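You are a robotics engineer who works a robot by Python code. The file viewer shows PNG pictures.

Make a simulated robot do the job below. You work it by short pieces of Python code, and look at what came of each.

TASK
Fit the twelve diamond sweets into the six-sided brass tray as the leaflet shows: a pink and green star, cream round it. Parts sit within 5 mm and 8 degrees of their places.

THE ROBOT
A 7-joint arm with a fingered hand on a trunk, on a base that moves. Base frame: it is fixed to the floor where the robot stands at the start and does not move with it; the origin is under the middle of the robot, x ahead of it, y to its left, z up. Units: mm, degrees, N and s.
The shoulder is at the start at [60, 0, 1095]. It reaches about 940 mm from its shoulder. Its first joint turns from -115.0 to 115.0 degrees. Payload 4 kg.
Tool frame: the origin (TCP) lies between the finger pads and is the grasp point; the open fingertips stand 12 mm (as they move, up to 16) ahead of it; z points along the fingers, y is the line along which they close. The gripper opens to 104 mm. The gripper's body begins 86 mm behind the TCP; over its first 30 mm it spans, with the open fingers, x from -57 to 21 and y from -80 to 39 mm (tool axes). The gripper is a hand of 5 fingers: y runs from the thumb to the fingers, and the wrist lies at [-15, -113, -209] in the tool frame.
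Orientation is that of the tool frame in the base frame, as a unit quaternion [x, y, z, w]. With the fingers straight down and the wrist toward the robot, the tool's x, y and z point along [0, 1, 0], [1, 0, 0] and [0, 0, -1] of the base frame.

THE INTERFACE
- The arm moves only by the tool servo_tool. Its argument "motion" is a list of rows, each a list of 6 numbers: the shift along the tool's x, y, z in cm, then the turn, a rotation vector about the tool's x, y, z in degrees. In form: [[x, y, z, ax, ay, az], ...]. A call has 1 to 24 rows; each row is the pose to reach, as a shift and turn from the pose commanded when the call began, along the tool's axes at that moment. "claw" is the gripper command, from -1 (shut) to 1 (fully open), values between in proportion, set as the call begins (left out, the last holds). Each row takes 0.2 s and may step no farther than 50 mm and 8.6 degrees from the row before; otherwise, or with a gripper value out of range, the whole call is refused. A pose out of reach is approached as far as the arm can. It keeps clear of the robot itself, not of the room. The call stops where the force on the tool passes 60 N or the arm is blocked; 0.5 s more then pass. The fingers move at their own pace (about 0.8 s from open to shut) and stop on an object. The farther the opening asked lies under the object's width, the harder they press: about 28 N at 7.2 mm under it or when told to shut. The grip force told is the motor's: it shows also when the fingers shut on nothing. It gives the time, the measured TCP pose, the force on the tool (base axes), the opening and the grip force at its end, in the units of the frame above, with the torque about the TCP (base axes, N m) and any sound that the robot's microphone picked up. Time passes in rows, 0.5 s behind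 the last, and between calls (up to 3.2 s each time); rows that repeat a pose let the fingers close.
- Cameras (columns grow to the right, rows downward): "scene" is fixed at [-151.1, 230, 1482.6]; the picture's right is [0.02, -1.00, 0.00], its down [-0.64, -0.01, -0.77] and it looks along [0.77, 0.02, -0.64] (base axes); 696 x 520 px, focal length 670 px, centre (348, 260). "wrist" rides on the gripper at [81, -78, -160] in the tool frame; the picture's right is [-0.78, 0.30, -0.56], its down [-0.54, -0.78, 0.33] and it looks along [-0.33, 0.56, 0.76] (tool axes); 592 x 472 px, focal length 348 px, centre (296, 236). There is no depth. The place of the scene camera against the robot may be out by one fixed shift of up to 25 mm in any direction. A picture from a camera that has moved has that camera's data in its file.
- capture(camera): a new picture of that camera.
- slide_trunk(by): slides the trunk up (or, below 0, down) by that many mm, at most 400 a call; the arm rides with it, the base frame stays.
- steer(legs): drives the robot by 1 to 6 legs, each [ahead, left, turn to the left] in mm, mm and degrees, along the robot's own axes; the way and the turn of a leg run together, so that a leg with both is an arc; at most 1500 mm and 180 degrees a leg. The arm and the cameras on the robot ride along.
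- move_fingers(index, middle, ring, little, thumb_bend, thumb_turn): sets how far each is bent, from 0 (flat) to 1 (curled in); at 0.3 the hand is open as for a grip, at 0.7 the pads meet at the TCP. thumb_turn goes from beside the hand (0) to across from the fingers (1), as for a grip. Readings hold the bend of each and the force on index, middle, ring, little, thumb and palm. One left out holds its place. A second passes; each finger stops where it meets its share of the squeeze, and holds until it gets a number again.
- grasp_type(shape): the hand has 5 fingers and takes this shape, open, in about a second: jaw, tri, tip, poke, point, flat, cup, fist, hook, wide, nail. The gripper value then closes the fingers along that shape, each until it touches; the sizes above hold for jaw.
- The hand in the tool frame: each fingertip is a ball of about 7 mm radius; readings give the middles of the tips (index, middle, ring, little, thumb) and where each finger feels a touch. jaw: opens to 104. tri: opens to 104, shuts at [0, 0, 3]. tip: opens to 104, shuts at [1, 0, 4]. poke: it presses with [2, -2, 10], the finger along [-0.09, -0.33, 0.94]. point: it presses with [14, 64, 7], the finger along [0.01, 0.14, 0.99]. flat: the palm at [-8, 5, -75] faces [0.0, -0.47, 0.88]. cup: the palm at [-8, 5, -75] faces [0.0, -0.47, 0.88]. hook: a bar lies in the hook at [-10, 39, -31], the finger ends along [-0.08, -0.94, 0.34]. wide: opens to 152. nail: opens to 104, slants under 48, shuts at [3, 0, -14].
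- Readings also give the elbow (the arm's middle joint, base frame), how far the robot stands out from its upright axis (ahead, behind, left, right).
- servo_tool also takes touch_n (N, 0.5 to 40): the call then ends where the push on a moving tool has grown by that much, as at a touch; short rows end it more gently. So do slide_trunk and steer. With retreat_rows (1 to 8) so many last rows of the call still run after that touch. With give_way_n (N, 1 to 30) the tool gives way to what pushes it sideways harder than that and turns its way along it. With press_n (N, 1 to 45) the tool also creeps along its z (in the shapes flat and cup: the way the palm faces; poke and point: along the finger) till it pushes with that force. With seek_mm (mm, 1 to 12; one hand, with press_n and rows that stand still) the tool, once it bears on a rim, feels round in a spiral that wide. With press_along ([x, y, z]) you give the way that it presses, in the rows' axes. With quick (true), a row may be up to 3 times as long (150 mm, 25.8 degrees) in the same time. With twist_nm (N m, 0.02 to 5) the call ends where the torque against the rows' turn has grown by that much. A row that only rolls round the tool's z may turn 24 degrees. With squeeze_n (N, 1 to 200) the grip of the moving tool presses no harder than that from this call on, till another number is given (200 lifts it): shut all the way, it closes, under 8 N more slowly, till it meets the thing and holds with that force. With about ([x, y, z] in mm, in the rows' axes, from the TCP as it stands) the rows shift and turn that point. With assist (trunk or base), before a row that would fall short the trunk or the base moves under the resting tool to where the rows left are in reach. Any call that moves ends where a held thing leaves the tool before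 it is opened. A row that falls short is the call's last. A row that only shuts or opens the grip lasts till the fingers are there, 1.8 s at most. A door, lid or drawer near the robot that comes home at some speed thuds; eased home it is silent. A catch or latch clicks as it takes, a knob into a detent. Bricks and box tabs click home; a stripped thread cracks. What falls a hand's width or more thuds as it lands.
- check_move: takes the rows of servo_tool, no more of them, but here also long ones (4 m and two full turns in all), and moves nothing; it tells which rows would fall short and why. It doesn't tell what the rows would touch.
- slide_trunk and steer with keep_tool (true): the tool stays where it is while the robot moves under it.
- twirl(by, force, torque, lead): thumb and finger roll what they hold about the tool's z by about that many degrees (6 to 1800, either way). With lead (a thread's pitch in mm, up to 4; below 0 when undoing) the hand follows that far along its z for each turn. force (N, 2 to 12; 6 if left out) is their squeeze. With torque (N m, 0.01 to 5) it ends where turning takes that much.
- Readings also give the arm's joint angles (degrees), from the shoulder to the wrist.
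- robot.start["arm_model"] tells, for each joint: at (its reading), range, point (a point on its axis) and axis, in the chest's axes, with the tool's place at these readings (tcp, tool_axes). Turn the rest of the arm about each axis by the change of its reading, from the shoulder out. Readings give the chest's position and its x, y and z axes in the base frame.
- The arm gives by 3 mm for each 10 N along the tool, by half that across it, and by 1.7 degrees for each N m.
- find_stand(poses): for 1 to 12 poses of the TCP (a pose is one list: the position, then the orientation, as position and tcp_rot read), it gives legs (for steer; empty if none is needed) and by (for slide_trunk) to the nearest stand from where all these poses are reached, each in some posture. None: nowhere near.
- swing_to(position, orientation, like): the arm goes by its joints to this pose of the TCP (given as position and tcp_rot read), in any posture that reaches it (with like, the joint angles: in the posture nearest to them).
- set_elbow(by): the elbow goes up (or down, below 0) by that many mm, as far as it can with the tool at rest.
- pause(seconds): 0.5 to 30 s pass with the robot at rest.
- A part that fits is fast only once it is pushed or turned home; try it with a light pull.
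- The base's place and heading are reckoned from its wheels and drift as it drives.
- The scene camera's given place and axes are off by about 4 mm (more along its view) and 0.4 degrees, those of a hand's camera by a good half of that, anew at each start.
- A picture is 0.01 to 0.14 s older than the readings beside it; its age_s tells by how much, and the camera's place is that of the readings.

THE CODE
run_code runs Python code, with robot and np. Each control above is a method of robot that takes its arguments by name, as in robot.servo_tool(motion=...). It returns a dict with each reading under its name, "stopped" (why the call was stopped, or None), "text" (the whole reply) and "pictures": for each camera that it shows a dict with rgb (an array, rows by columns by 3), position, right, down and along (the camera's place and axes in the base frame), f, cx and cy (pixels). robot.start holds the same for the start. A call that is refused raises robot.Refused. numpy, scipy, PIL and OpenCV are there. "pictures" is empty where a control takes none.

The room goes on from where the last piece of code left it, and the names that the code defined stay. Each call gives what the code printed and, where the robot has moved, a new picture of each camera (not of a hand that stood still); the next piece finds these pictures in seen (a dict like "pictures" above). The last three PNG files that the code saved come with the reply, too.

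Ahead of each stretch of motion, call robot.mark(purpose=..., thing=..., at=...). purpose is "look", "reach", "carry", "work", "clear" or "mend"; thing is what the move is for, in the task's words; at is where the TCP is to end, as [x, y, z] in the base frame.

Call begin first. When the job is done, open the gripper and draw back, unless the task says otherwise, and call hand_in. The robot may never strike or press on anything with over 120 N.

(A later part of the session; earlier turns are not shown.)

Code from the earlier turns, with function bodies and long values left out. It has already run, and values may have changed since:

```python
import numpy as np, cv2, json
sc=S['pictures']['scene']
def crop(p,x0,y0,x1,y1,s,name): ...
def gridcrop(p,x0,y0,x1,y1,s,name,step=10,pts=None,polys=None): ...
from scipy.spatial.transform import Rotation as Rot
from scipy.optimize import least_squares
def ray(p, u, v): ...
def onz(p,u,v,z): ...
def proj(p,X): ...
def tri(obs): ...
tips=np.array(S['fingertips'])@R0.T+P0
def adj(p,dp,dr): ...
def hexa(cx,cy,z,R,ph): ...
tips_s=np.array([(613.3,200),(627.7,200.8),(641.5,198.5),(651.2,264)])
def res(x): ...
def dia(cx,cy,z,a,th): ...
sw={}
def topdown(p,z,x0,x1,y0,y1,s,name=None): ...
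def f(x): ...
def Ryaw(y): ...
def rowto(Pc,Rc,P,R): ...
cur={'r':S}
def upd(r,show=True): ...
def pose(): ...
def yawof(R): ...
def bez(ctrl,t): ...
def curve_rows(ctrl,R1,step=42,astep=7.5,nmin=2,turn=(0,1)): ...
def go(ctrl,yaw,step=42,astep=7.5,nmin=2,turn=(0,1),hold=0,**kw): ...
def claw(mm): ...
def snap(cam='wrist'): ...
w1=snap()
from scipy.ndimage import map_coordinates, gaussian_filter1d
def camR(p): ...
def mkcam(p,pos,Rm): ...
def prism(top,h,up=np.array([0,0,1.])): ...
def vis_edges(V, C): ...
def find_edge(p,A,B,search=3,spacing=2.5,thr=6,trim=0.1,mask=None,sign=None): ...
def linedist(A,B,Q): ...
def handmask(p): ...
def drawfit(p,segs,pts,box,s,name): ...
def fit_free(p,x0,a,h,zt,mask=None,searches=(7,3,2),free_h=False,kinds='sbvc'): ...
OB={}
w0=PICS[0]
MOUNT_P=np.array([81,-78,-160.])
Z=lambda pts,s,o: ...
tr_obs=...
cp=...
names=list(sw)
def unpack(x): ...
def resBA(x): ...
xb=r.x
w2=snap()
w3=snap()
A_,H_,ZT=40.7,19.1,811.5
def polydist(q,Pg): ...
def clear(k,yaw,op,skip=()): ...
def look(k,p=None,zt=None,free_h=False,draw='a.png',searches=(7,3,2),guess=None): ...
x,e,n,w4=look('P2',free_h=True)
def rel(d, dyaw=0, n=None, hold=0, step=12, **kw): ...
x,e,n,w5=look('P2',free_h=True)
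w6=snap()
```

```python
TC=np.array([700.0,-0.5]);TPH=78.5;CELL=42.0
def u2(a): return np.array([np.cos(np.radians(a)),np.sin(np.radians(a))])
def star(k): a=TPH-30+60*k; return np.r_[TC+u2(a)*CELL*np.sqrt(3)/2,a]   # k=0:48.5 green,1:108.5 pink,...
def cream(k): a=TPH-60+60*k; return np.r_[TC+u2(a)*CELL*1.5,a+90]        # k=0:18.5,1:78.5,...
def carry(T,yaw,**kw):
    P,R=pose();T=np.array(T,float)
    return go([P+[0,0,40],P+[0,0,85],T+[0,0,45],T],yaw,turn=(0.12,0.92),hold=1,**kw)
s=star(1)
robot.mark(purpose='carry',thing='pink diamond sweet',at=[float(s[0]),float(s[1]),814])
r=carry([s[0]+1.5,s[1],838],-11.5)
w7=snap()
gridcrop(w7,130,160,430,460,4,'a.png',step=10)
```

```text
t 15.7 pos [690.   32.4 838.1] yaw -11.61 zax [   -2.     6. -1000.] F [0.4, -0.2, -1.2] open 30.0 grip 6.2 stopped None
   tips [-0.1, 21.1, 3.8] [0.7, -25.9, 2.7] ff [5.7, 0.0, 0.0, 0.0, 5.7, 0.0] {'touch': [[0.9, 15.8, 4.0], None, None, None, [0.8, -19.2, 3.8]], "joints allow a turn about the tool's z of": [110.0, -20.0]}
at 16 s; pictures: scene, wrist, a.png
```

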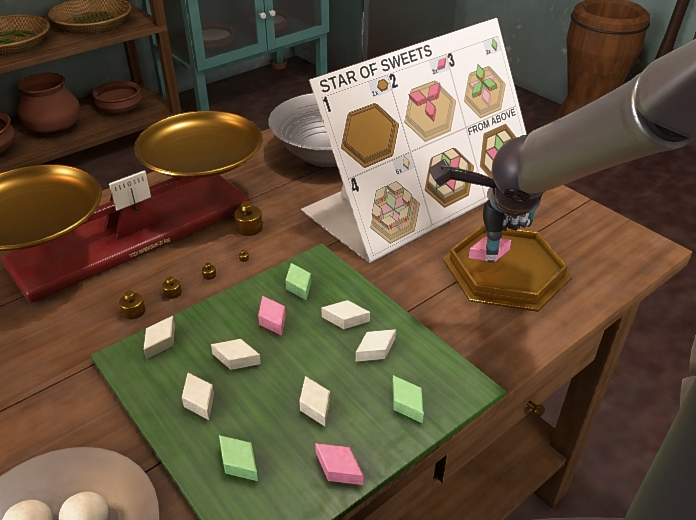

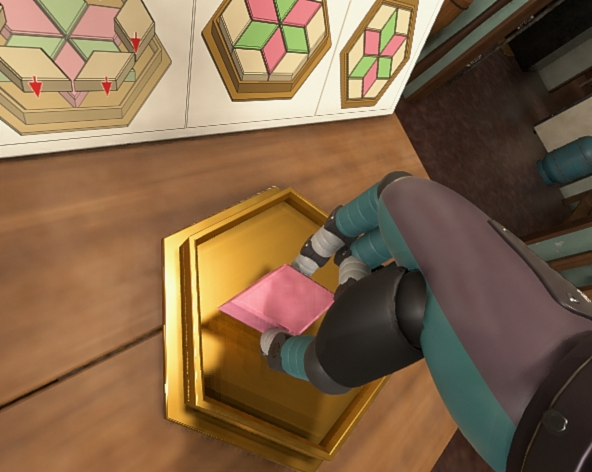

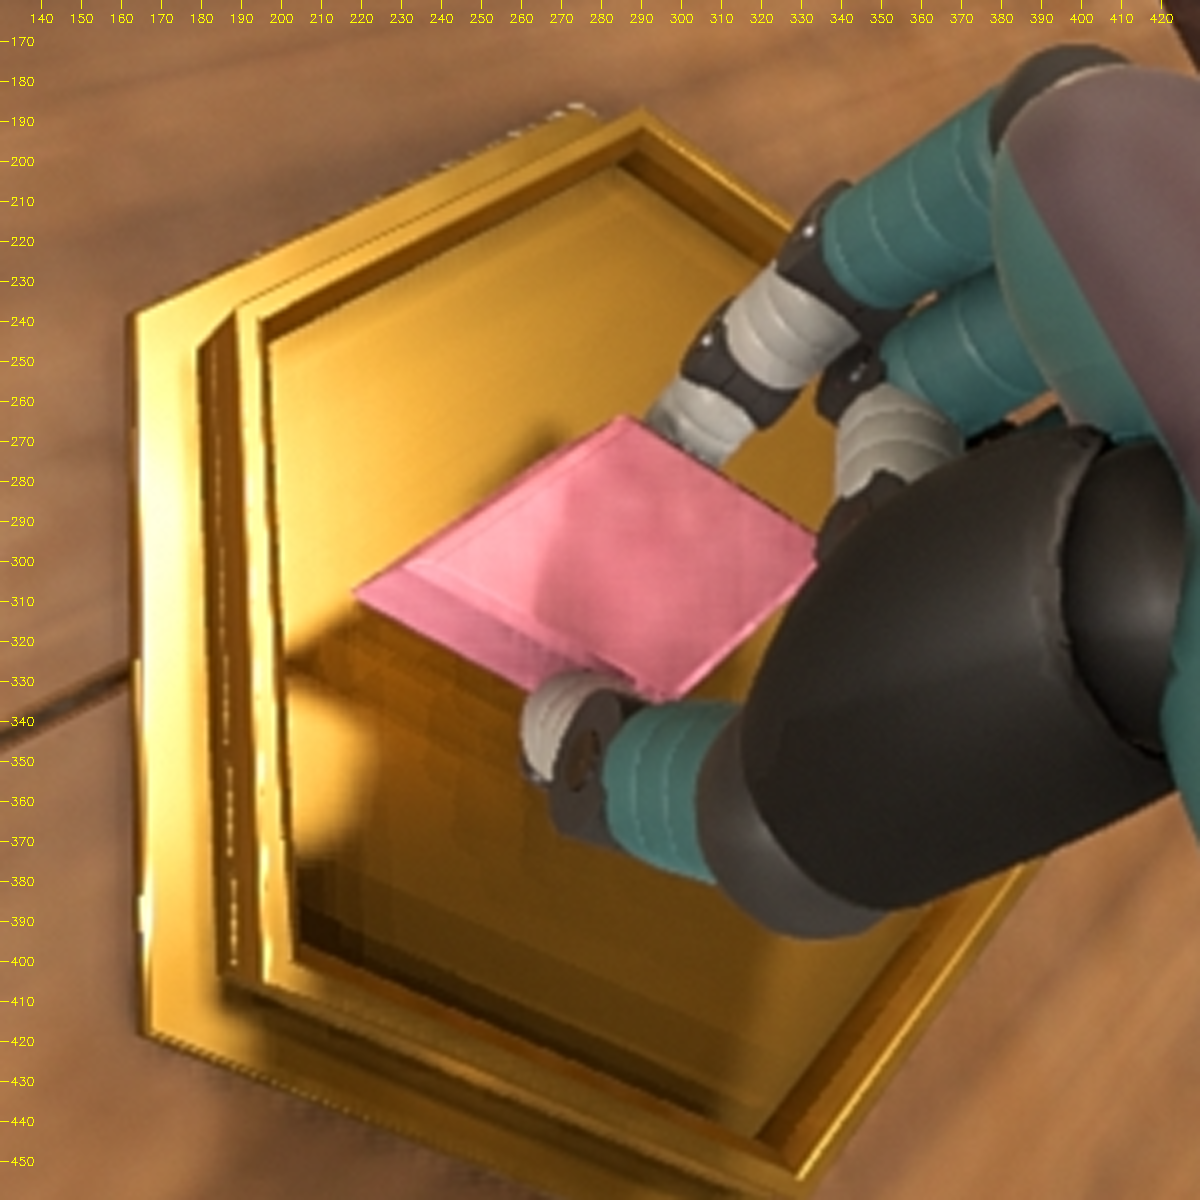

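```python
print(cur['r']['joint angles'],cur['r']['elbow'],cur['r']['chest position'])
print(w7['R'].T@(w7['position']-w7['P']))
o=topdown(w7,805,590,810,-110,120,5,'a.png')
gridcrop(w7,155,175,335,285,7,'b.png',step=10)
gridcrop(w7,155,365,400,472,5,'c.png',step=10)
```

```text
[13.9, 56.4, 27.5, 84.8, -86.9, 25.9, 83.2] [343.6, -67.5, 1292.5] [3.3, 1.6, 1094.2]
[  81.15  -79.3  -158.8 ]
at 16 s; pictures: a.png, b.png, c.png
```

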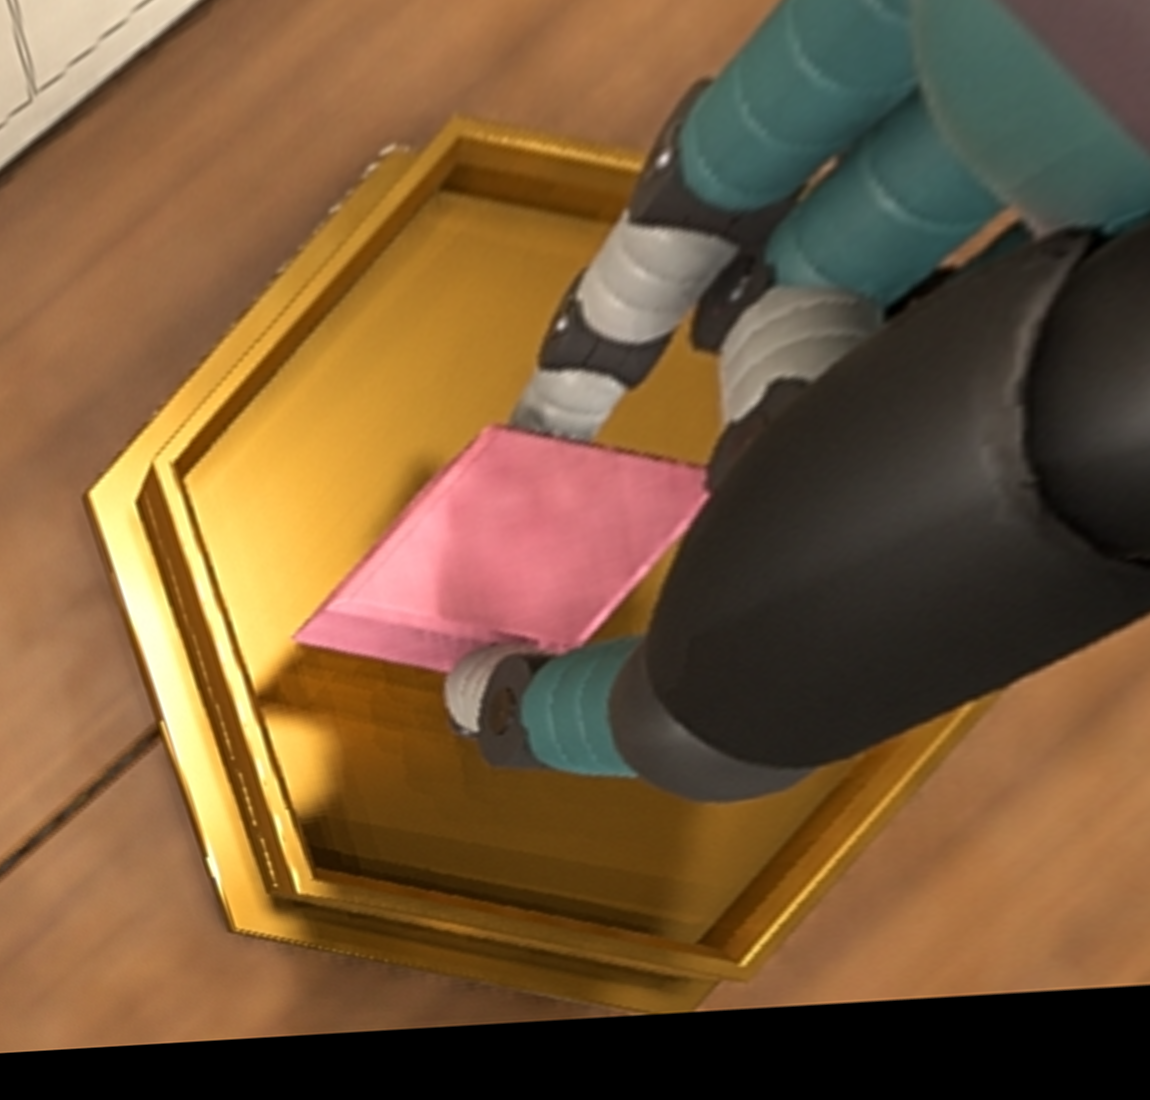

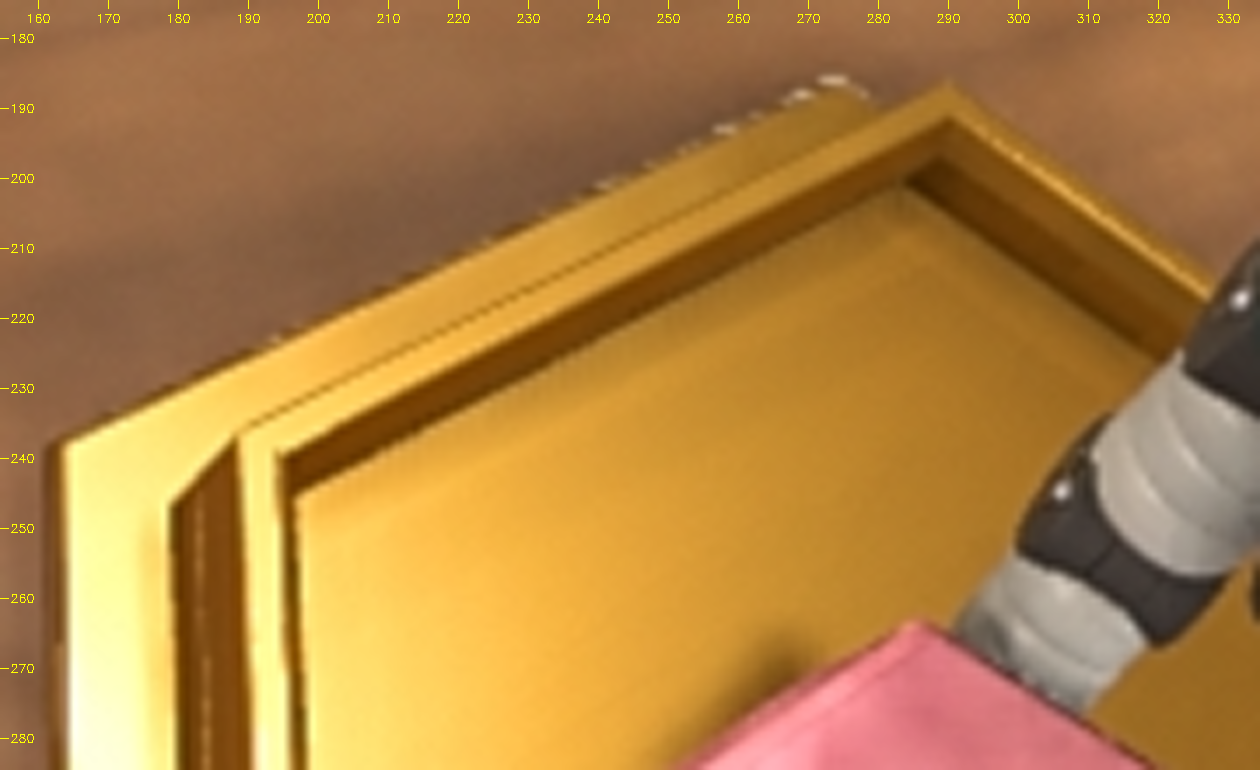

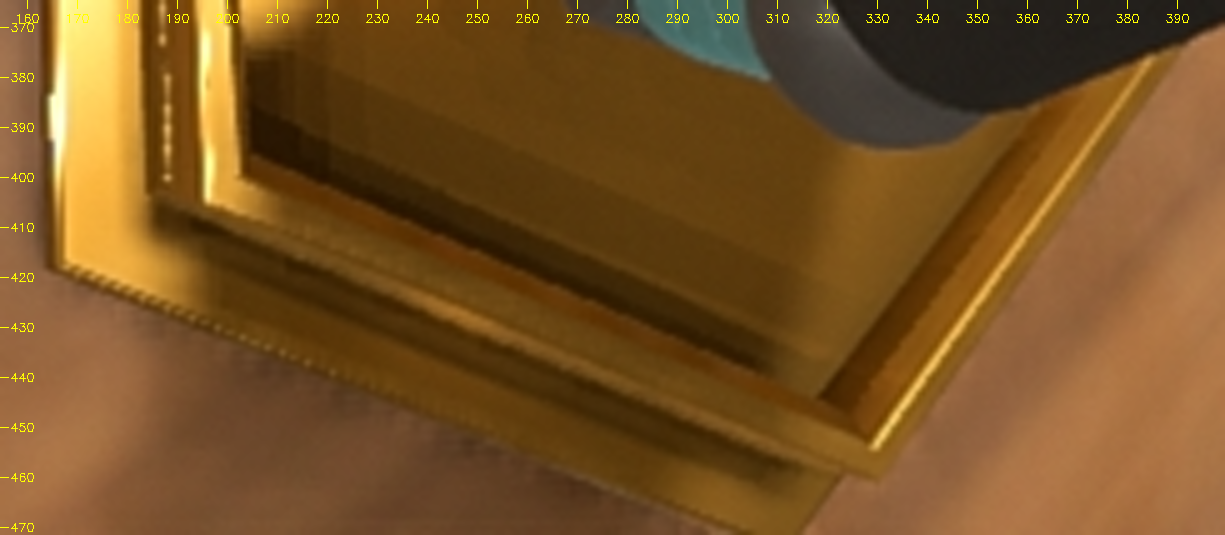

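```python
def find_edge(p,A,B,search=3,spacing=2.5,thr=6,trim=0.1,mask=None,sign=None,outer=0,feat=None):
    if 'f32' not in p: p['f32']=p['rgb'].astype(np.float32)
    im=p['f32'] if feat is None else feat;H,W=im.shape[:2]
    L=np.linalg.norm(B-A)
    if L<5: return np.zeros((0,2)),np.zeros(0),np.zeros(0)
    e=(B-A)/L;nn=np.array([-e[1],e[0]]);m=max(trim,2.0/L)
    ts=np.linspace(m,1-m,max(2,int(L*(1-2*m)/spacing)));ds=np.arange(-search-2,search+2.01,0.25)
    Pm=A+ts[:,None]*(B-A)
    G=Pm[:,None,None,:]+ds[None,:,None,None]*nn+np.array([-1,0,1.])[None,None,:,None]*e
    pr=np.stack([map_coordinates(im[...,c],[G[...,1]-0.5,G[...,0]-0.5],order=1,mode='nearest').mean(2) for c in range(im.shape[2])],-1)
    g=gaussian_filter1d(pr,2.0,axis=1,order=1,mode='nearest')*4
    mag=np.linalg.norm(g,axis=-1)/np.sqrt(im.shape[2]) if sign is None else np.maximum(sign*g.mean(-1),0)
    out=[];tt=[];ww=[]
    for i in range(len(ts)):
        u,v=Pm[i]
        if not(3<u<W-3 and 3<v<H-3): continue
        if mask is not None and mask[int(v),int(u)]: continue
        mm=mag[i];pk=np.where((mm[1:-1]>mm[:-2])&(mm[1:-1]>=mm[2:])&(np.abs(ds[1:-1])<=search)&(mm[1:-1]>thr))[0]+1
        if len(pk)==0: continue
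        k=pk[np.argmax(mm[pk]*np.exp(-0.5*(ds[pk]/search)**2))]
        d=ds[k]+0.25*0.5*(mm[k-1]-mm[k+1])/(mm[k-1]-2*mm[k]+mm[k+1])
        out.append(Pm[i]+d*nn);tt.append(ts[i]);ww.append(mm[k])
    return np.array(out).reshape(-1,2),np.array(tt),np.array(ww)
WP={'w0':w0,'w1':w1,'w2':w2,'w3':w3,'w4':w4,'w5':w5,'w6':w6,'w7':w7}
# rings: 0 rim outer,1 flange top,2 wall foot,3 floor corner,4 rim inner,5 lead-in bottom
tr_obs2=tr_obs+[('w7',0,[0,1],Z([(237,435),(950,82)],7,[155,175])),('w7',4,[0,1],Z([(277,452),(948,118)],7,[155,175])),('w7',5,[0,1],Z([(297,497),(925,160)],7,[155,175])),
('w7',3,[1],Z([(902,185)],7,[155,175])),('w7',1,[0],Z([(65,443)],7,[155,175])),('w7',2,[0],Z([(170,505)],7,[155,175])),
('w7',0,[5,4],Z([(203,205),(880,482)],5,[155,365])),('w7',4,[5,4],Z([(240,177),(868,447)],5,[155,365])),('w7',5,[5],Z([(250,155)],5,[155,365])),('w7',1,[5],Z([(63,265)],5,[155,365])),
('w2',0,[0,1,2,3,5],Z([(258,170),(630,58),(1062,466),(1252,1022),(433,875)],8,[310,50])),('w2',3,[1,2,3],Z([(580,157),(985,522),(1148,1035)],8,[310,50])),('w2',5,[1,2,3],Z([(622,120),(1028,492),(1195,1018)],8,[310,50])),
('w2',1,[0,5],Z([(75,238),(248,1005)],8,[310,50])),('w2',2,[0,5],Z([(153,290),(315,965)],8,[310,50])),
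('w4',0,[5,4],Z([(800,324),(1306,280)],6,[60,0])),('w4',1,[5,4],Z([(750,515),(1293,428)],6,[60,0])),('w4',2,[5],Z([(748,440)],6,[60,0]))]
OB={k:v for k,v in OB.items() if k[0] in('sc','w1') or k in(('w2','C1'),('w2','C2'),('w2','G2'))}
for n,ks in(('w3',('C1','C2','G2')),('w4',('C2',)),('w5',('C2',)),('w6',('C2',))):
    for k in ks: x,obs,e=fit_free(WP[n],sw[k],41.1,19.3,811.5,handmask(WP[n]));OB[n,k]=obs;print(n,k,x,round(e,2))
x,obs,e=fit_free(w3,sw['P2'],40.9,19.3,811.5,handmask(w3));OB['w3','P2b']=obs
names2=names+['P2b'];wn=list(WP)
def avgcam(p):
    q=dict(p);q['position']=0.5*(p['position']+p['P']+p['R']@MOUNT_P);return q
def unpack2(x):
    c={'sc':adj(sc,x[:3],x[3:6])};o=12
    for n in wn:
        p=WP[n];c[n]=adj(avgcam(p),p['R']@x[6:9]+x[o:o+3],p['R']@x[9:12]+x[o+3:o+6]);o+=6
    return c,x[o:o+3],x[o+3:o+15].reshape(6,2),x[o+15:o+20],x[o+20:o+32].reshape(4,3),x[o+32:].reshape(-1,3)
TE={}
cp2=cp[:2]+cp[4:]
def resBA2(x):
    c,T,rings,(a,h,zt,bs,bw),C,W=unpack2(x);o=[]
    HX=[hexa(T[0],T[1],rg[1],rg[0],T[2]) for rg in rings]
    for n,ring,idx,q in tr_obs2: o.append(((proj(c[n],HX[ring][list(idx)])-q)/(0.5 if not TE else 1.0)).ravel())
    for n,i,q in cp2: o.append(((proj(c[n],C[i])-q)/1.0).ravel())
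    for (n,k),obs in OB.items():
        wt=0.4 if(n=='sc' and k in('C6','G2')) else 1.2
        v=W[names2.index(k)];uv=proj(c[n],prism(dia(v[0],v[1],zt,a,v[2]),h));cc=uv.mean(0)
        for i,j,kk,Q in obs:
            sg=-np.sign(linedist(uv[i],uv[j],cc))
            o.append((linedist(uv[i],uv[j],Q)*sg-(0 if kk=='c' else(bs if n=='sc' else bw)))*wt*(0.5 if kk=='c' else 1))
    for (n,ring,i),Q in TE.items():
        uv=proj(c[n],HX[ring][[i,(i+1)%6]]);o.append(linedist(uv[0],uv[1],Q)*0.7)
    o.append(((proj(c['sc'],tips[[0,1,2,4]])-tips_s)/1).ravel())
    e=x[12:12+6*len(wn)].reshape(-1,6)
    o+= [x[:3]/15,x[3:6]/0.3,x[6:9]/1.5,x[9:12]/0.2,(e[:,:3]/0.6).ravel(),(e[:,3:]/0.12).ravel(),[(rings[4,1]-rings[0,1])*10,(rings[1,1]-rings[2,1])*10,(rings[0,0]-rings[2,0])*2,(rings[3,0]-rings[5,0])*10,(C[3,2]-(zt-h))/1,(zt-812.9)/1.0,bs/0.2,bw/0.2],(C[1]-[1000,-108,770])/50]
    return np.concatenate(o)
x0=np.r_[xb[:12],np.zeros(6*len(wn)),xb[24:37],84,799,40.7,19.1,812,0,0,xb[40:],sw['P2']]
r=least_squares(resBA2,x0,loss='soft_l1',f_scale=1.0);xb2=r.x;sd=np.sqrt(np.diag(np.linalg.inv(r.jac.T@r.jac)))
def rep(xb2):
    c,T,rings,aht,C,W=unpack2(xb2)
    print(xb2[:12+6*len(wn)].reshape(-1,6));print(T);print(rings.T);print(aht)
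    return c,T,rings,aht,C,W
c,T,rings,aht,C,W=rep(xb2);print(sd[6:12],sd[60:80])
def traysegs(p,T,rings,which=range(6)):
    segs=[]
    for k in which:
        uv=proj(p,hexa(T[0],T[1],rings[k,1],rings[k,0],T[2]));segs+=[(uv[i],uv[(i+1)%6]) for i in range(6)]
    return segs
drawfit(c['w7'],traysegs(c['w7'],T,rings,[0,1,3,4,5]),[],(150,175,410,472),4,'a.png')
```

```text
w3 C1 [567.37 254.95  84.17  41.1   19.3 ] 0.06
w3 C2 [507.75 211.37 -51.49  41.1   19.3 ] 0.07
w3 G2 [415.87 171.62  30.53  41.1   19.3 ] 0.05
w4 C2 [505.97 211.4  -51.49  41.1   19.3 ] 0.07
w5 C2 [505.97 212.24 -51.48  41.1   19.3 ] 0.05
w6 C2 [506.08 212.24 -51.46  41.1   19.3 ] 0.07
[[24.72  6.08 -0.94 -0.05 -0.14  0.27]
 [ 1.47  0.29  0.62  0.15  0.02  0.11]
 [ 0.05  0.31  0.06  0.14 -0.01  0.02]
 [-0.58  0.    0.37  0.01  0.09 -0.03]
 [-0.13 -0.06  0.3  -0.01 -0.03  0.05]
 [ 0.01  0.38 -0.17 -0.01  0.04 -0.02]
 [ 0.4   0.18 -0.48  0.03 -0.02 -0.  ]
 [-0.13 -0.35 -0.06 -0.02  0.01 -0.01]
 [-0.01 -0.43 -0.34 -0.01  0.   -0.02]
 [ 0.02 -0.32  0.18 -0.08 -0.01 -0.02]]
[700.41   0.85  78.63]
[[ 91.22 102.22  90.72  84.04  87.24  84.05]
 [805.38 784.6  784.73 794.76 805.36 801.45]]
[ 40.61  18.97 812.43   0.04   0.08]
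[0.65 0.64 0.87 0.09 0.09 0.15] [0.83 0.75 0.16 0.27 1.03 0.32 1.06 0.32 1.06 0.3  1.11 0.32 1.03 0.3  1.1  0.16 0.19 0.86 0.07 0.11]
at 16 s; pictures: a.png
```

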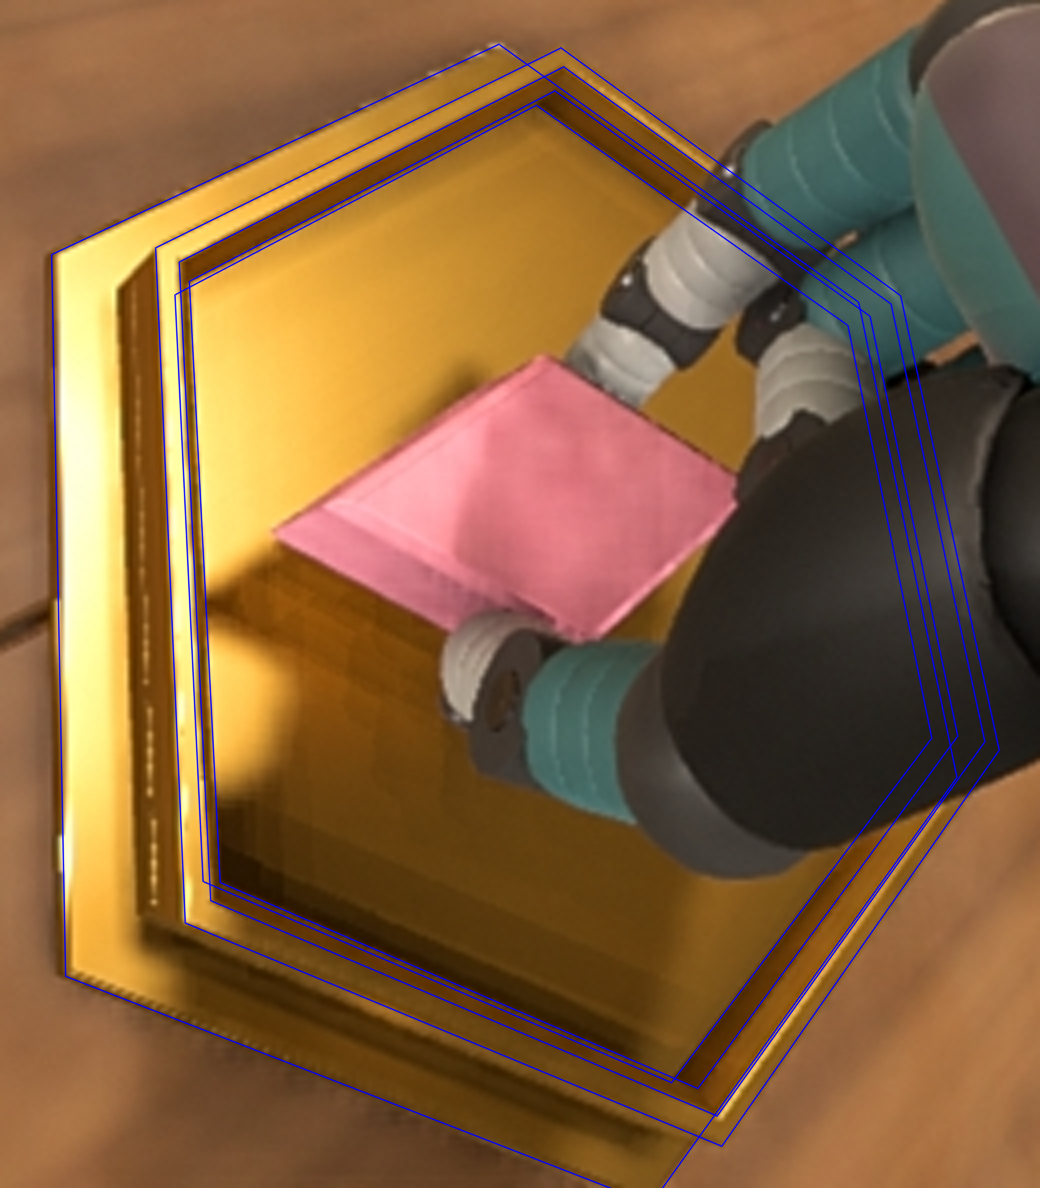

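```python
def chroma(p):
    if 'chr' not in p:
        im=p['rgb'].astype(np.float32);p['chr']=400*im/(im.sum(2,keepdims=True)+30)
    return p['chr']
def sweetV(x):  # x,y,ztop,theta,tiltx,tilty(base axes, deg) about the top centre
    V=prism(dia(0,0,0,A_,x[3]),H_);return V@Rot.from_rotvec(np.radians([x[4],x[5],0])).as_matrix().T+x[:3]
def polymask(p,Vs,grow=2,base=None):
    m=np.zeros((472,592),np.uint8) if p['rgb'].shape[0]==472 else np.zeros(p['rgb'].shape[:2],np.uint8)
    for V in Vs:
        if ((V-p['position'])@p['along']).min()<20: continue
        cv2.fillConvexPoly(m,np.round(cv2.convexHull((proj(p,V)-0.5).astype(np.float32))).astype(np.int32),1)
    if grow>0: m=cv2.dilate(m,cv2.getStructuringElement(cv2.MORPH_ELLIPSE,(2*grow+1,2*grow+1)))
    return m if base is None else m|base
def tray_edges(p,T,rings,mask,se=1.5):
    out={};C=p['position']
    HX=[hexa(T[0],T[1],rg[1],rg[0],T[2]) for rg in rings];UV=[proj(p,H) for H in HX]
    for i in range(6):
        j=(i+1)%6;n=np.r_[u2(T[2]-60*i-30),0];d=(C-np.r_[T[:2],0])@n  # camera's distance out along this side's normal
        ap=lambda k:rings[k,0]*np.sqrt(3)/2
        def sep(a,b): return abs(linedist(UV[a][i],UV[a][j],(UV[b][i]+UV[b][j])/2))
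        use=[]
        if d<ap(5):
            if sep(3,5)>2.5: use+=[3,5]
            elif sep(3,5)<0.7: use+=[3]
        elif (d-ap(4))/(C[2]-rings[4,1])<0.45 and sep(4,5)>2: use+=[5]
        if sep(4,5)>2.5 and (d-ap(4))/(C[2]-rings[4,1])<0.45: use+=[4]
        use+=[0]
        if d>ap(0) and sep(0,2)>3: use+=[2]
        if (d-ap(1))/(C[2]-rings[1,1])>-0.35 and sep(0,1)>3: use+=[1]
        for k in use:
            if ((HX[k][[i,j]]-C)@p['along']).min()<30: continue
            Q,t,w=find_edge(p,UV[k][i],UV[k][j],se,spacing=4,thr=4,mask=mask)
            if len(Q)>=3: out[k,i]=Q
    return out
def fit6(p,x0,mask,prior=None,searches=((4,1),(2,1),(1.2,0),(1.0,0)),sig=(9,9,3,9,3,3)):
    x=np.array(x0,float);x0=x.copy() if prior is None else np.array(prior)
    for se,ch in searches:
        V=sweetV(x);uv=proj(p,V);obs=[]
        for i,j,k in vis_edges(V,p['position']):
            if k=='c' and (ch or abs(linedist(uv[i],uv[j],(uv[i+4]+uv[j+4])/2))<5): continue
            Q,t,w=find_edge(p,uv[i],uv[j],se,mask=mask,feat=chroma(p) if ch else None,thr=3 if ch else 4)
            if len(Q): obs.append((i,j,k,Q))
        def f(y):
            uv=proj(p,sweetV(y));cc=uv.mean(0)
            return np.concatenate([(linedist(uv[i],uv[j],Q)*-np.sign(linedist(uv[i],uv[j],cc))-(0 if k=='c' else BW))*(0.4 if k=='c' else 1) for i,j,k,Q in obs]+[(y-x0)/np.array(sig)*0.5])
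        r=least_squares(f,x,loss='soft_l1',f_scale=0.3);x=r.x
    return x,obs,np.median(np.abs(r.fun))
def segpts(p,V,obs):
    uv=proj(p,V);return [(uv[i],uv[j]) for i,j,k,Q in obs],[q for o in obs for q in o[3]]
A_,H_,ZT,BW=40.6,18.97,812.43,0.08
x6,obs6,e=fit6(c['w6'],[466.5,155.5,ZT,48.2,0,0],handmask(w6));print(x6,e,w6['R'].T@(x6[:3]-c['w6']['position'])+MOUNT_P+xb2[6:9])
x7,obs7,e=fit6(c['w7'],[689,33,839,108.5,0,0],handmask(w7));print(x7,e,w7['R'].T@(x7[:3]-c['w7']['position'])+MOUNT_P+xb2[6:9])
TE={}
for n in('w0','w1','w2','w3','w4','w5','w7'):
    m=handmask(WP[n]) if n!='w0' else None
    if n=='w7': m=polymask(c[n],[sweetV(x7)],3,m)
    for (k,i),Q in tray_edges(c[n],T,rings,m).items(): TE[n,k,i]=Q
r=least_squares(resBA2,xb2,loss='soft_l1',f_scale=0.7);xb2=r.x
c,T,rings,aht,C,W=rep(xb2)
s_,p_=segpts(c['w7'],sweetV(x7),obs7)
drawfit(c['w7'],s_,p_+[q for k,Q in TE.items() if k[0]=='w7' for q in Q],(150,175,410,472),4,'a.png')
for k,Q in TE.items():
    if k[0] in('w7','w2'):
        uv=proj(c[k[0]],hexa(T[0],T[1],rings[k[1],1],rings[k[1],0],T[2])[[k[2],(k[2]+1)%6]]);d=linedist(uv[0],uv[1],Q);print(k,len(Q),np.median(d).round(2),d.std().round(2))
```

```text
[468.21 156.39 812.5   49.16  -0.07  -0.24] 0.055424459305882884 [ 1.89 -0.52 -2.1 ]
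[689.6   33.64 837.96 108.63   2.28  -1.31] 0.09826270455203656 [ 1.37 -0.08 -0.27]
[[25.22  5.38 -0.85  0.01 -0.13  0.28]
 [ 1.33  0.41  0.54  0.14  0.1   0.08]
 [ 0.05  0.32  0.16  0.1  -0.03  0.01]
 [-0.57 -0.06  0.27 -0.01  0.09 -0.02]
 [-0.15  0.01  0.2  -0.05 -0.05  0.07]
 [ 0.07  0.33 -0.24 -0.02  0.05 -0.02]
 [ 0.33  0.13 -0.51  0.08 -0.04 -0.01]
 [-0.12 -0.39 -0.12  0.03  0.01 -0.02]
 [ 0.02 -0.33 -0.41 -0.    0.   -0.02]
 [-0.03 -0.31  0.48 -0.01 -0.05  0.  ]]
[700.8    1.07  78.54]
[[ 91.19 102.14  90.91  84.37  87.35  84.36]
 [805.3  784.13 784.51 794.04 805.32 801.94]]
[ 40.58  18.96 812.52   0.05   0.09]
('w2', 3, 0) 7 0.03 0.07
('w2', 5, 0) 7 -0.05 0.59
('w2', 4, 0) 9 -0.12 0.05
('w2', 0, 0) 9 -0.52 0.2
('w2', 3, 1) 13 0.18 0.06
('w2', 5, 1) 13 0.07 0.07
('w2', 4, 1) 14 0.35 0.09
('w2', 0, 1) 15 0.04 0.45
('w2', 3, 2) 13 0.34 0.07
('w2', 5, 2) 13 -0.07 0.03
('w2', 4, 2) 14 -1.09 0.05
('w2', 0, 2) 14 0.37 0.04
('w2', 0, 4) 4 0.13 0.07
('w2', 2, 4) 3 0.02 0.22
('w2', 0, 5) 18 -0.04 0.03
('w2', 2, 5) 17 0.19 0.09
('w2', 1, 5) 19 -0.21 0.3
('w7', 4, 0) 21 -0.5 0.07
('w7', 0, 0) 22 0.32 0.13
('w7', 1, 0) 24 0.34 0.46
('w7', 3, 1) 7 -0.35 0.03
('w7', 5, 1) 7 -0.32 0.06
('w7', 4, 1) 7 -0.06 0.03
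('w7', 0, 1) 8 1.29 0.88
('w7', 3, 3) 9 0.12 0.04
('w7', 5, 3) 10 0.17 0.06
('w7', 4, 3) 13 0.51 0.03
('w7', 0, 3) 16 -0.61 0.09
('w7', 5, 4) 26 0.25 0.14
('w7', 4, 4) 20 0.24 0.19
('w7', 0, 4) 28 -0.01 0.34
('w7', 1, 4) 29 -0.28 0.71
('w7', 5, 5) 30 -0.22 0.16
('w7', 0, 5) 33 -0.04 0.23
('w7', 2, 5) 31 -0.2 0.14
('w7', 1, 5) 36 0.78 0.78
at 16 s; pictures: a.png
```

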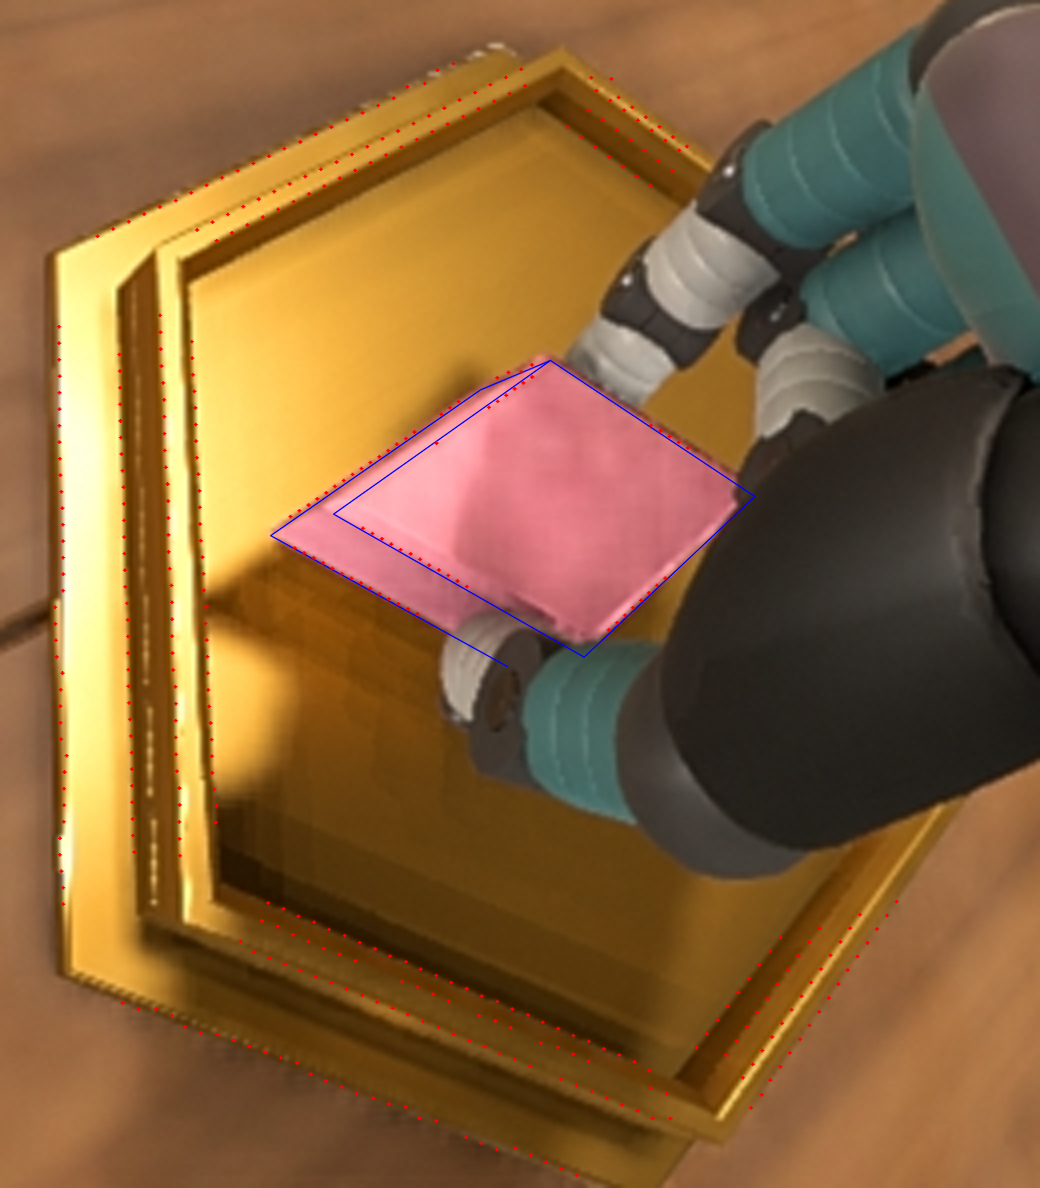

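```python
A_,H_,ZT,BW=40.58,18.96,812.52,0.09
def carryover(x,pa,pb):
    Ra,Rb=camR(pa),camR(pb);M=Rb@Ra.T
    pos=pb['position']+M@(x[:3]-pa['position'])
    Rs=M@Rot.from_rotvec(np.radians([x[4],x[5],0])).as_matrix()@Rot.from_euler('z',x[3],degrees=True).as_matrix()
    zz=Rs[:,2];tl=np.degrees([-zz[1],zz[0]]);Rz=Rot.from_rotvec(np.radians([*tl,0])).as_matrix().T@Rs
    return np.r_[pos,np.degrees(np.arctan2(Rz[1,0],Rz[0,0])),tl]
x6,obs6,e=fit6(c['w6'],[468.2,156.4,ZT,49.2,0,0],handmask(w6));print(x6,e)
g=carryover(x6,c['w6'],c['w7']);print(g)
x7,obs7,e=fit6(c['w7'],g,handmask(w7),searches=((2.5,1),(1.5,1),(1.0,0),(0.8,0)),sig=(1,1,0.5,3,2,2));print(x7,e)
drawfit(c['w7'],*segpts(c['w7'],sweetV(x7),obs7),(205,245,345,355),8,'a.png')
drawfit(c['w6'],*segpts(c['w6'],sweetV(x6),obs6),(205,245,345,355),8,'b.png')
```

```text
[468.4  156.4  812.44  49.18  -0.06  -0.3 ] 0.05056108886209261
[689.81  34.62 840.09 109.43   0.37   0.03]
[689.82  34.36 838.67 108.3    1.44  -0.82] 0.07608324840487754
at 16 s; pictures: a.png, b.png
```

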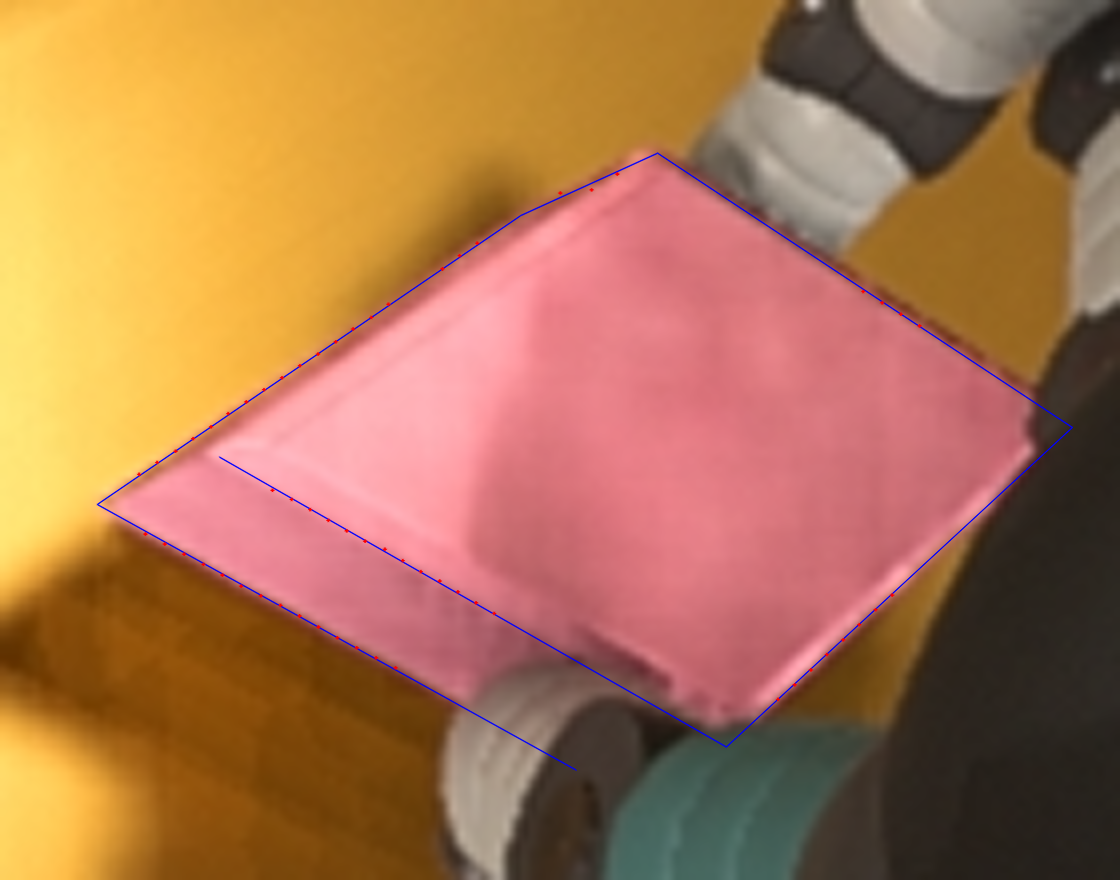

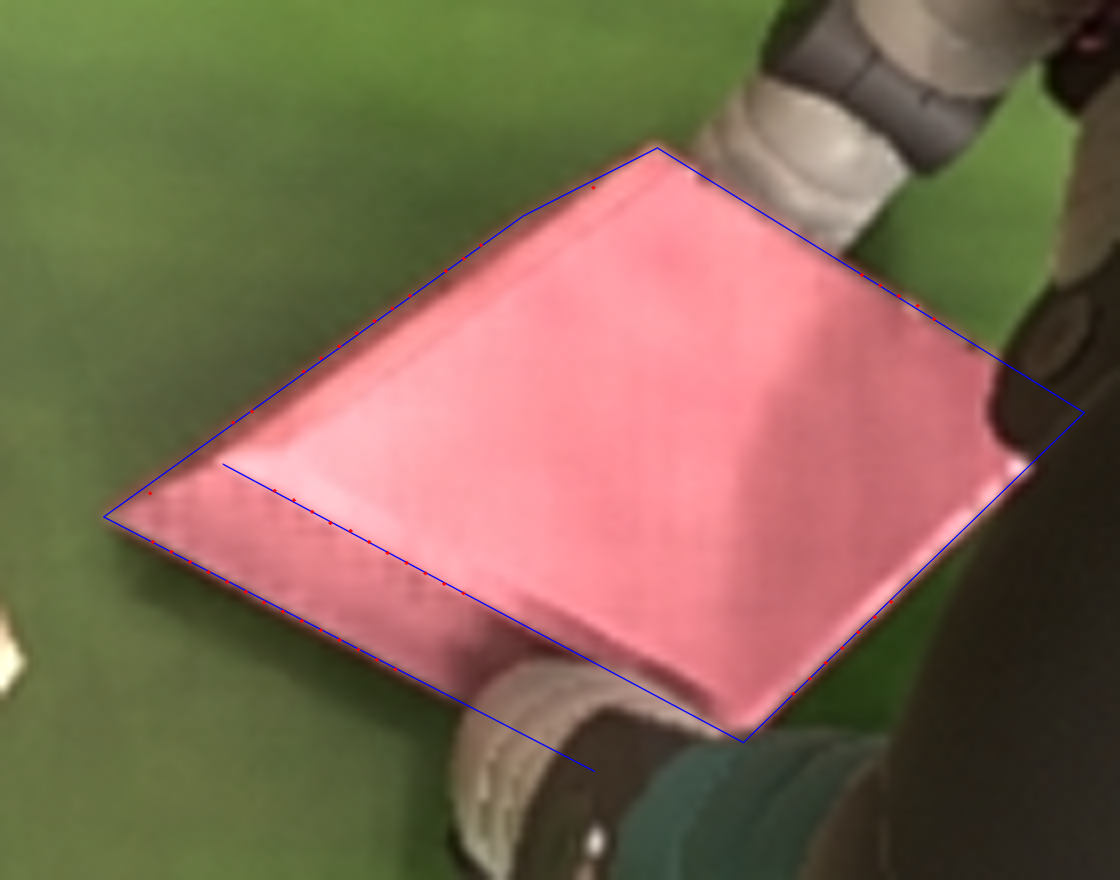

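```python
TC=T[:2].copy();TPH=T[2];CELL=42.1;TT=T.copy();RINGS=rings.copy();MNT=xb2[6:12].copy()
for k,v in zip(names,W):
    if k!='P2': sw[k]=np.array(v)
def wcam(p): return adj(avgcam(p),p['R']@MNT[:3],p['R']@MNT[3:])
def handmask(p):
    m=np.zeros((472,592),np.uint8)
    cv2.fillPoly(m,[np.array([(592,472),(592,300),(520,235),(440,175),(400,167),(378,175),(338,190),(330,215),(326,250),(326,302),(318,320),(312,345),(302,372),(308,392),(330,405),(420,372),(440,440),(470,472)],np.int32)],1)
    T=p['tips']@p['R'].T+p['P'];uv=proj(p,T)
    cv2.line(m,tuple(int(a) for a in uv[0]+[9,-10]),(345,210),1,28)
    cv2.line(m,tuple(int(a) for a in uv[4]+[4,2]),(312,366),1,38)
    return m
def sweetcol(p,Q,col):
    v=np.stack([map_coordinates(p['rgb'][...,c].astype(np.float32),[Q[:,1]-0.5,Q[:,0]-0.5],order=1,mode='nearest') for c in range(3)],-1)
    r,g,b=(v/(v.sum(1,keepdims=True)+1e-6)).T;s=v.sum(1)
    if col=='P': return (r>0.39)&(b>g-0.035)&(s>120)
    if col=='G': return (g>r+0.02)&(g>0.37)&(s>150)&(b>0.17)
    return (r>0.33)&(r<0.45)&(b>0.2)&(g>b+0.008)&(r>g-0.01)&(s>200)
def sweet_obs(p,V,mask,col,se,ch,crease=True):
    uv=proj(p,V);cc=uv.mean(0);obs=[]
    for i,j,k in vis_edges(V,p['position']):
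        if k=='c' and (ch or not crease or abs(linedist(uv[i],uv[j],(uv[i+4]+uv[j+4])/2))<5): continue
        Q,t,w=find_edge(p,uv[i],uv[j],se,mask=mask,feat=chroma(p) if ch else None,thr=3 if ch else 4)
        if len(Q) and col:
            e=(uv[j]-uv[i])/np.linalg.norm(uv[j]-uv[i]);nn=np.array([-e[1],e[0]])*np.sign(linedist(uv[i],uv[j],cc))
            Q=Q[sweetcol(p,Q+2.2*nn,col)]
        if len(Q): obs.append((i,j,k,Q))
    return obs
def sweet_res(p,V,obs):
    uv=proj(p,V);cc=uv.mean(0)
    return np.concatenate([np.zeros(0)]+[(linedist(uv[i],uv[j],Q)*-np.sign(linedist(uv[i],uv[j],cc))-(0 if k=='c' else BW))*(0.4 if k=='c' else 1) for i,j,k,Q in obs])
def fit6(p,x0,mask,col=None,prior=None,searches=((4,1),(2,1),(1.2,0),(1.0,0)),sig=(9,9,3,9,3,3)):
    x=np.array(x0,float);x0=x.copy() if prior is None else np.array(prior)
    for se,ch in searches:
        obs=sweet_obs(p,sweetV(x),mask,col,se,ch)
        r=least_squares(lambda y:np.r_[sweet_res(p,sweetV(y),obs),(y-x0)/np.array(sig)*0.5],x,loss='soft_l1',f_scale=0.3);x=r.x
    return x,obs,np.median(np.abs(r.fun))
PL={}   # placed sweets: name -> x6
def locate(p,heldV=None,use_placed=True,searches=(3,1.5,1.2)):
    # camera pose from the tray's edges and the placed sweets
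    c0=wcam(p);d=np.zeros(6);hm=handmask(p);cam=c0
    for se in searches:
        hv=[] if heldV is None else [heldV(cam)]
        m=polymask(cam,hv+[sweetV(v) for v in PL.values()],3,hm)
        te=tray_edges(cam,TT,RINGS,m,se);so={}
        if use_placed:
            for k,v in PL.items():
                so[k]=placed_obs(cam,k,hv,hm,se)
        HX=[hexa(TT[0],TT[1],rg[1],rg[0],TT[2]) for rg in RINGS]
        def f(y):
            q=adj(c0,y[:3],y[3:]);o=[y[:3]/1.0,y[3:]/0.1]
            for (k,i),Q in te.items():
                uv=proj(q,HX[k][[i,(i+1)%6]]);o.append(linedist(uv[0],uv[1],Q)*(0.7 if k in(2,3,5) else 0.4))
            for k,obs in so.items(): o.append(sweet_res(q,sweetV(PL[k]),obs)*0.7)
            return np.concatenate(o)
        r=least_squares(f,d,loss='soft_l1',f_scale=0.4);d=r.x;cam=adj(c0,d[:3],d[3:])
    return cam,d,te,so
s=star(1);print(s)
def relb(dxy,dz,dyaw=0,rows_z=None,hold=0,**kw):
    # base-frame shift from the commanded pose; sideways part in the first rows
    P,R=pose();R=Ryaw(yawof(R));rows=[];n=len(rows_z)
    for i,z in enumerate(rows_z):
        l=min(1,(i+1)/min(2,n));d=R.T@np.r_[np.array(dxy)*l,z*dz]
        rows.append([*(d/10).tolist(),0,0,float(-dyaw*l)])
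    return upd(robot.servo_tool(motion=rows+[rows[-1]]*hold,**kw))
r=relb(s[:2]-[689.9,34.5],-25.0,0,[0.2,0.4,0.6,0.78,0.88,0.95,1],touch_n=2,hold=1)
w8=snap();c7=c['w7']
cam,d,te,so=locate(w8,lambda q:sweetV(carryover(x7,c7,q)));print(d)
g=carryover(x7,c7,cam);print(g)
x8,obs8,e=fit6(cam,g,handmask(w8),'P',searches=((2.5,1),(1.5,1),(1.0,0),(0.8,0)),sig=(1,1,0.5,3,2,2));print(x8,e,s)
s_,p_=segpts(cam,sweetV(x8),obs8)
drawfit(cam,s_,p_+[q for Q in te.values() for q in Q],(170,150,430,472),4,'a.png')
```

```text
[689.21  35.64 108.54]
t 17.5 pos [688.7  33.8 812.1] yaw -11.61 zax [   -1.     4. -1000.] F [0.4, 1.1, -0.4] open 30.1 grip 5.7 stopped None
   tips [-0.1, 21.1, 3.8] [0.7, -25.9, 2.7] ff [5.7, 0.0, 0.0, 0.1, 5.8, 0.0] {'touch': [[-0.7, 15.9, 4.4], None, None, None, [0.7, -19.1, 2.8]], "joints allow a turn about the tool's z of": [110.0, -20.0]}
[-0.14 -0.08 -0.05  0.   -0.01  0.01]
[688.89  35.39 812.84 108.25   1.34  -0.83]
[689.01  35.11 812.59 108.23   1.75  -0.71] 0.07465722648466931 [689.21  35.64 108.54]
at 18 s; pictures: scene, wrist, a.png
```

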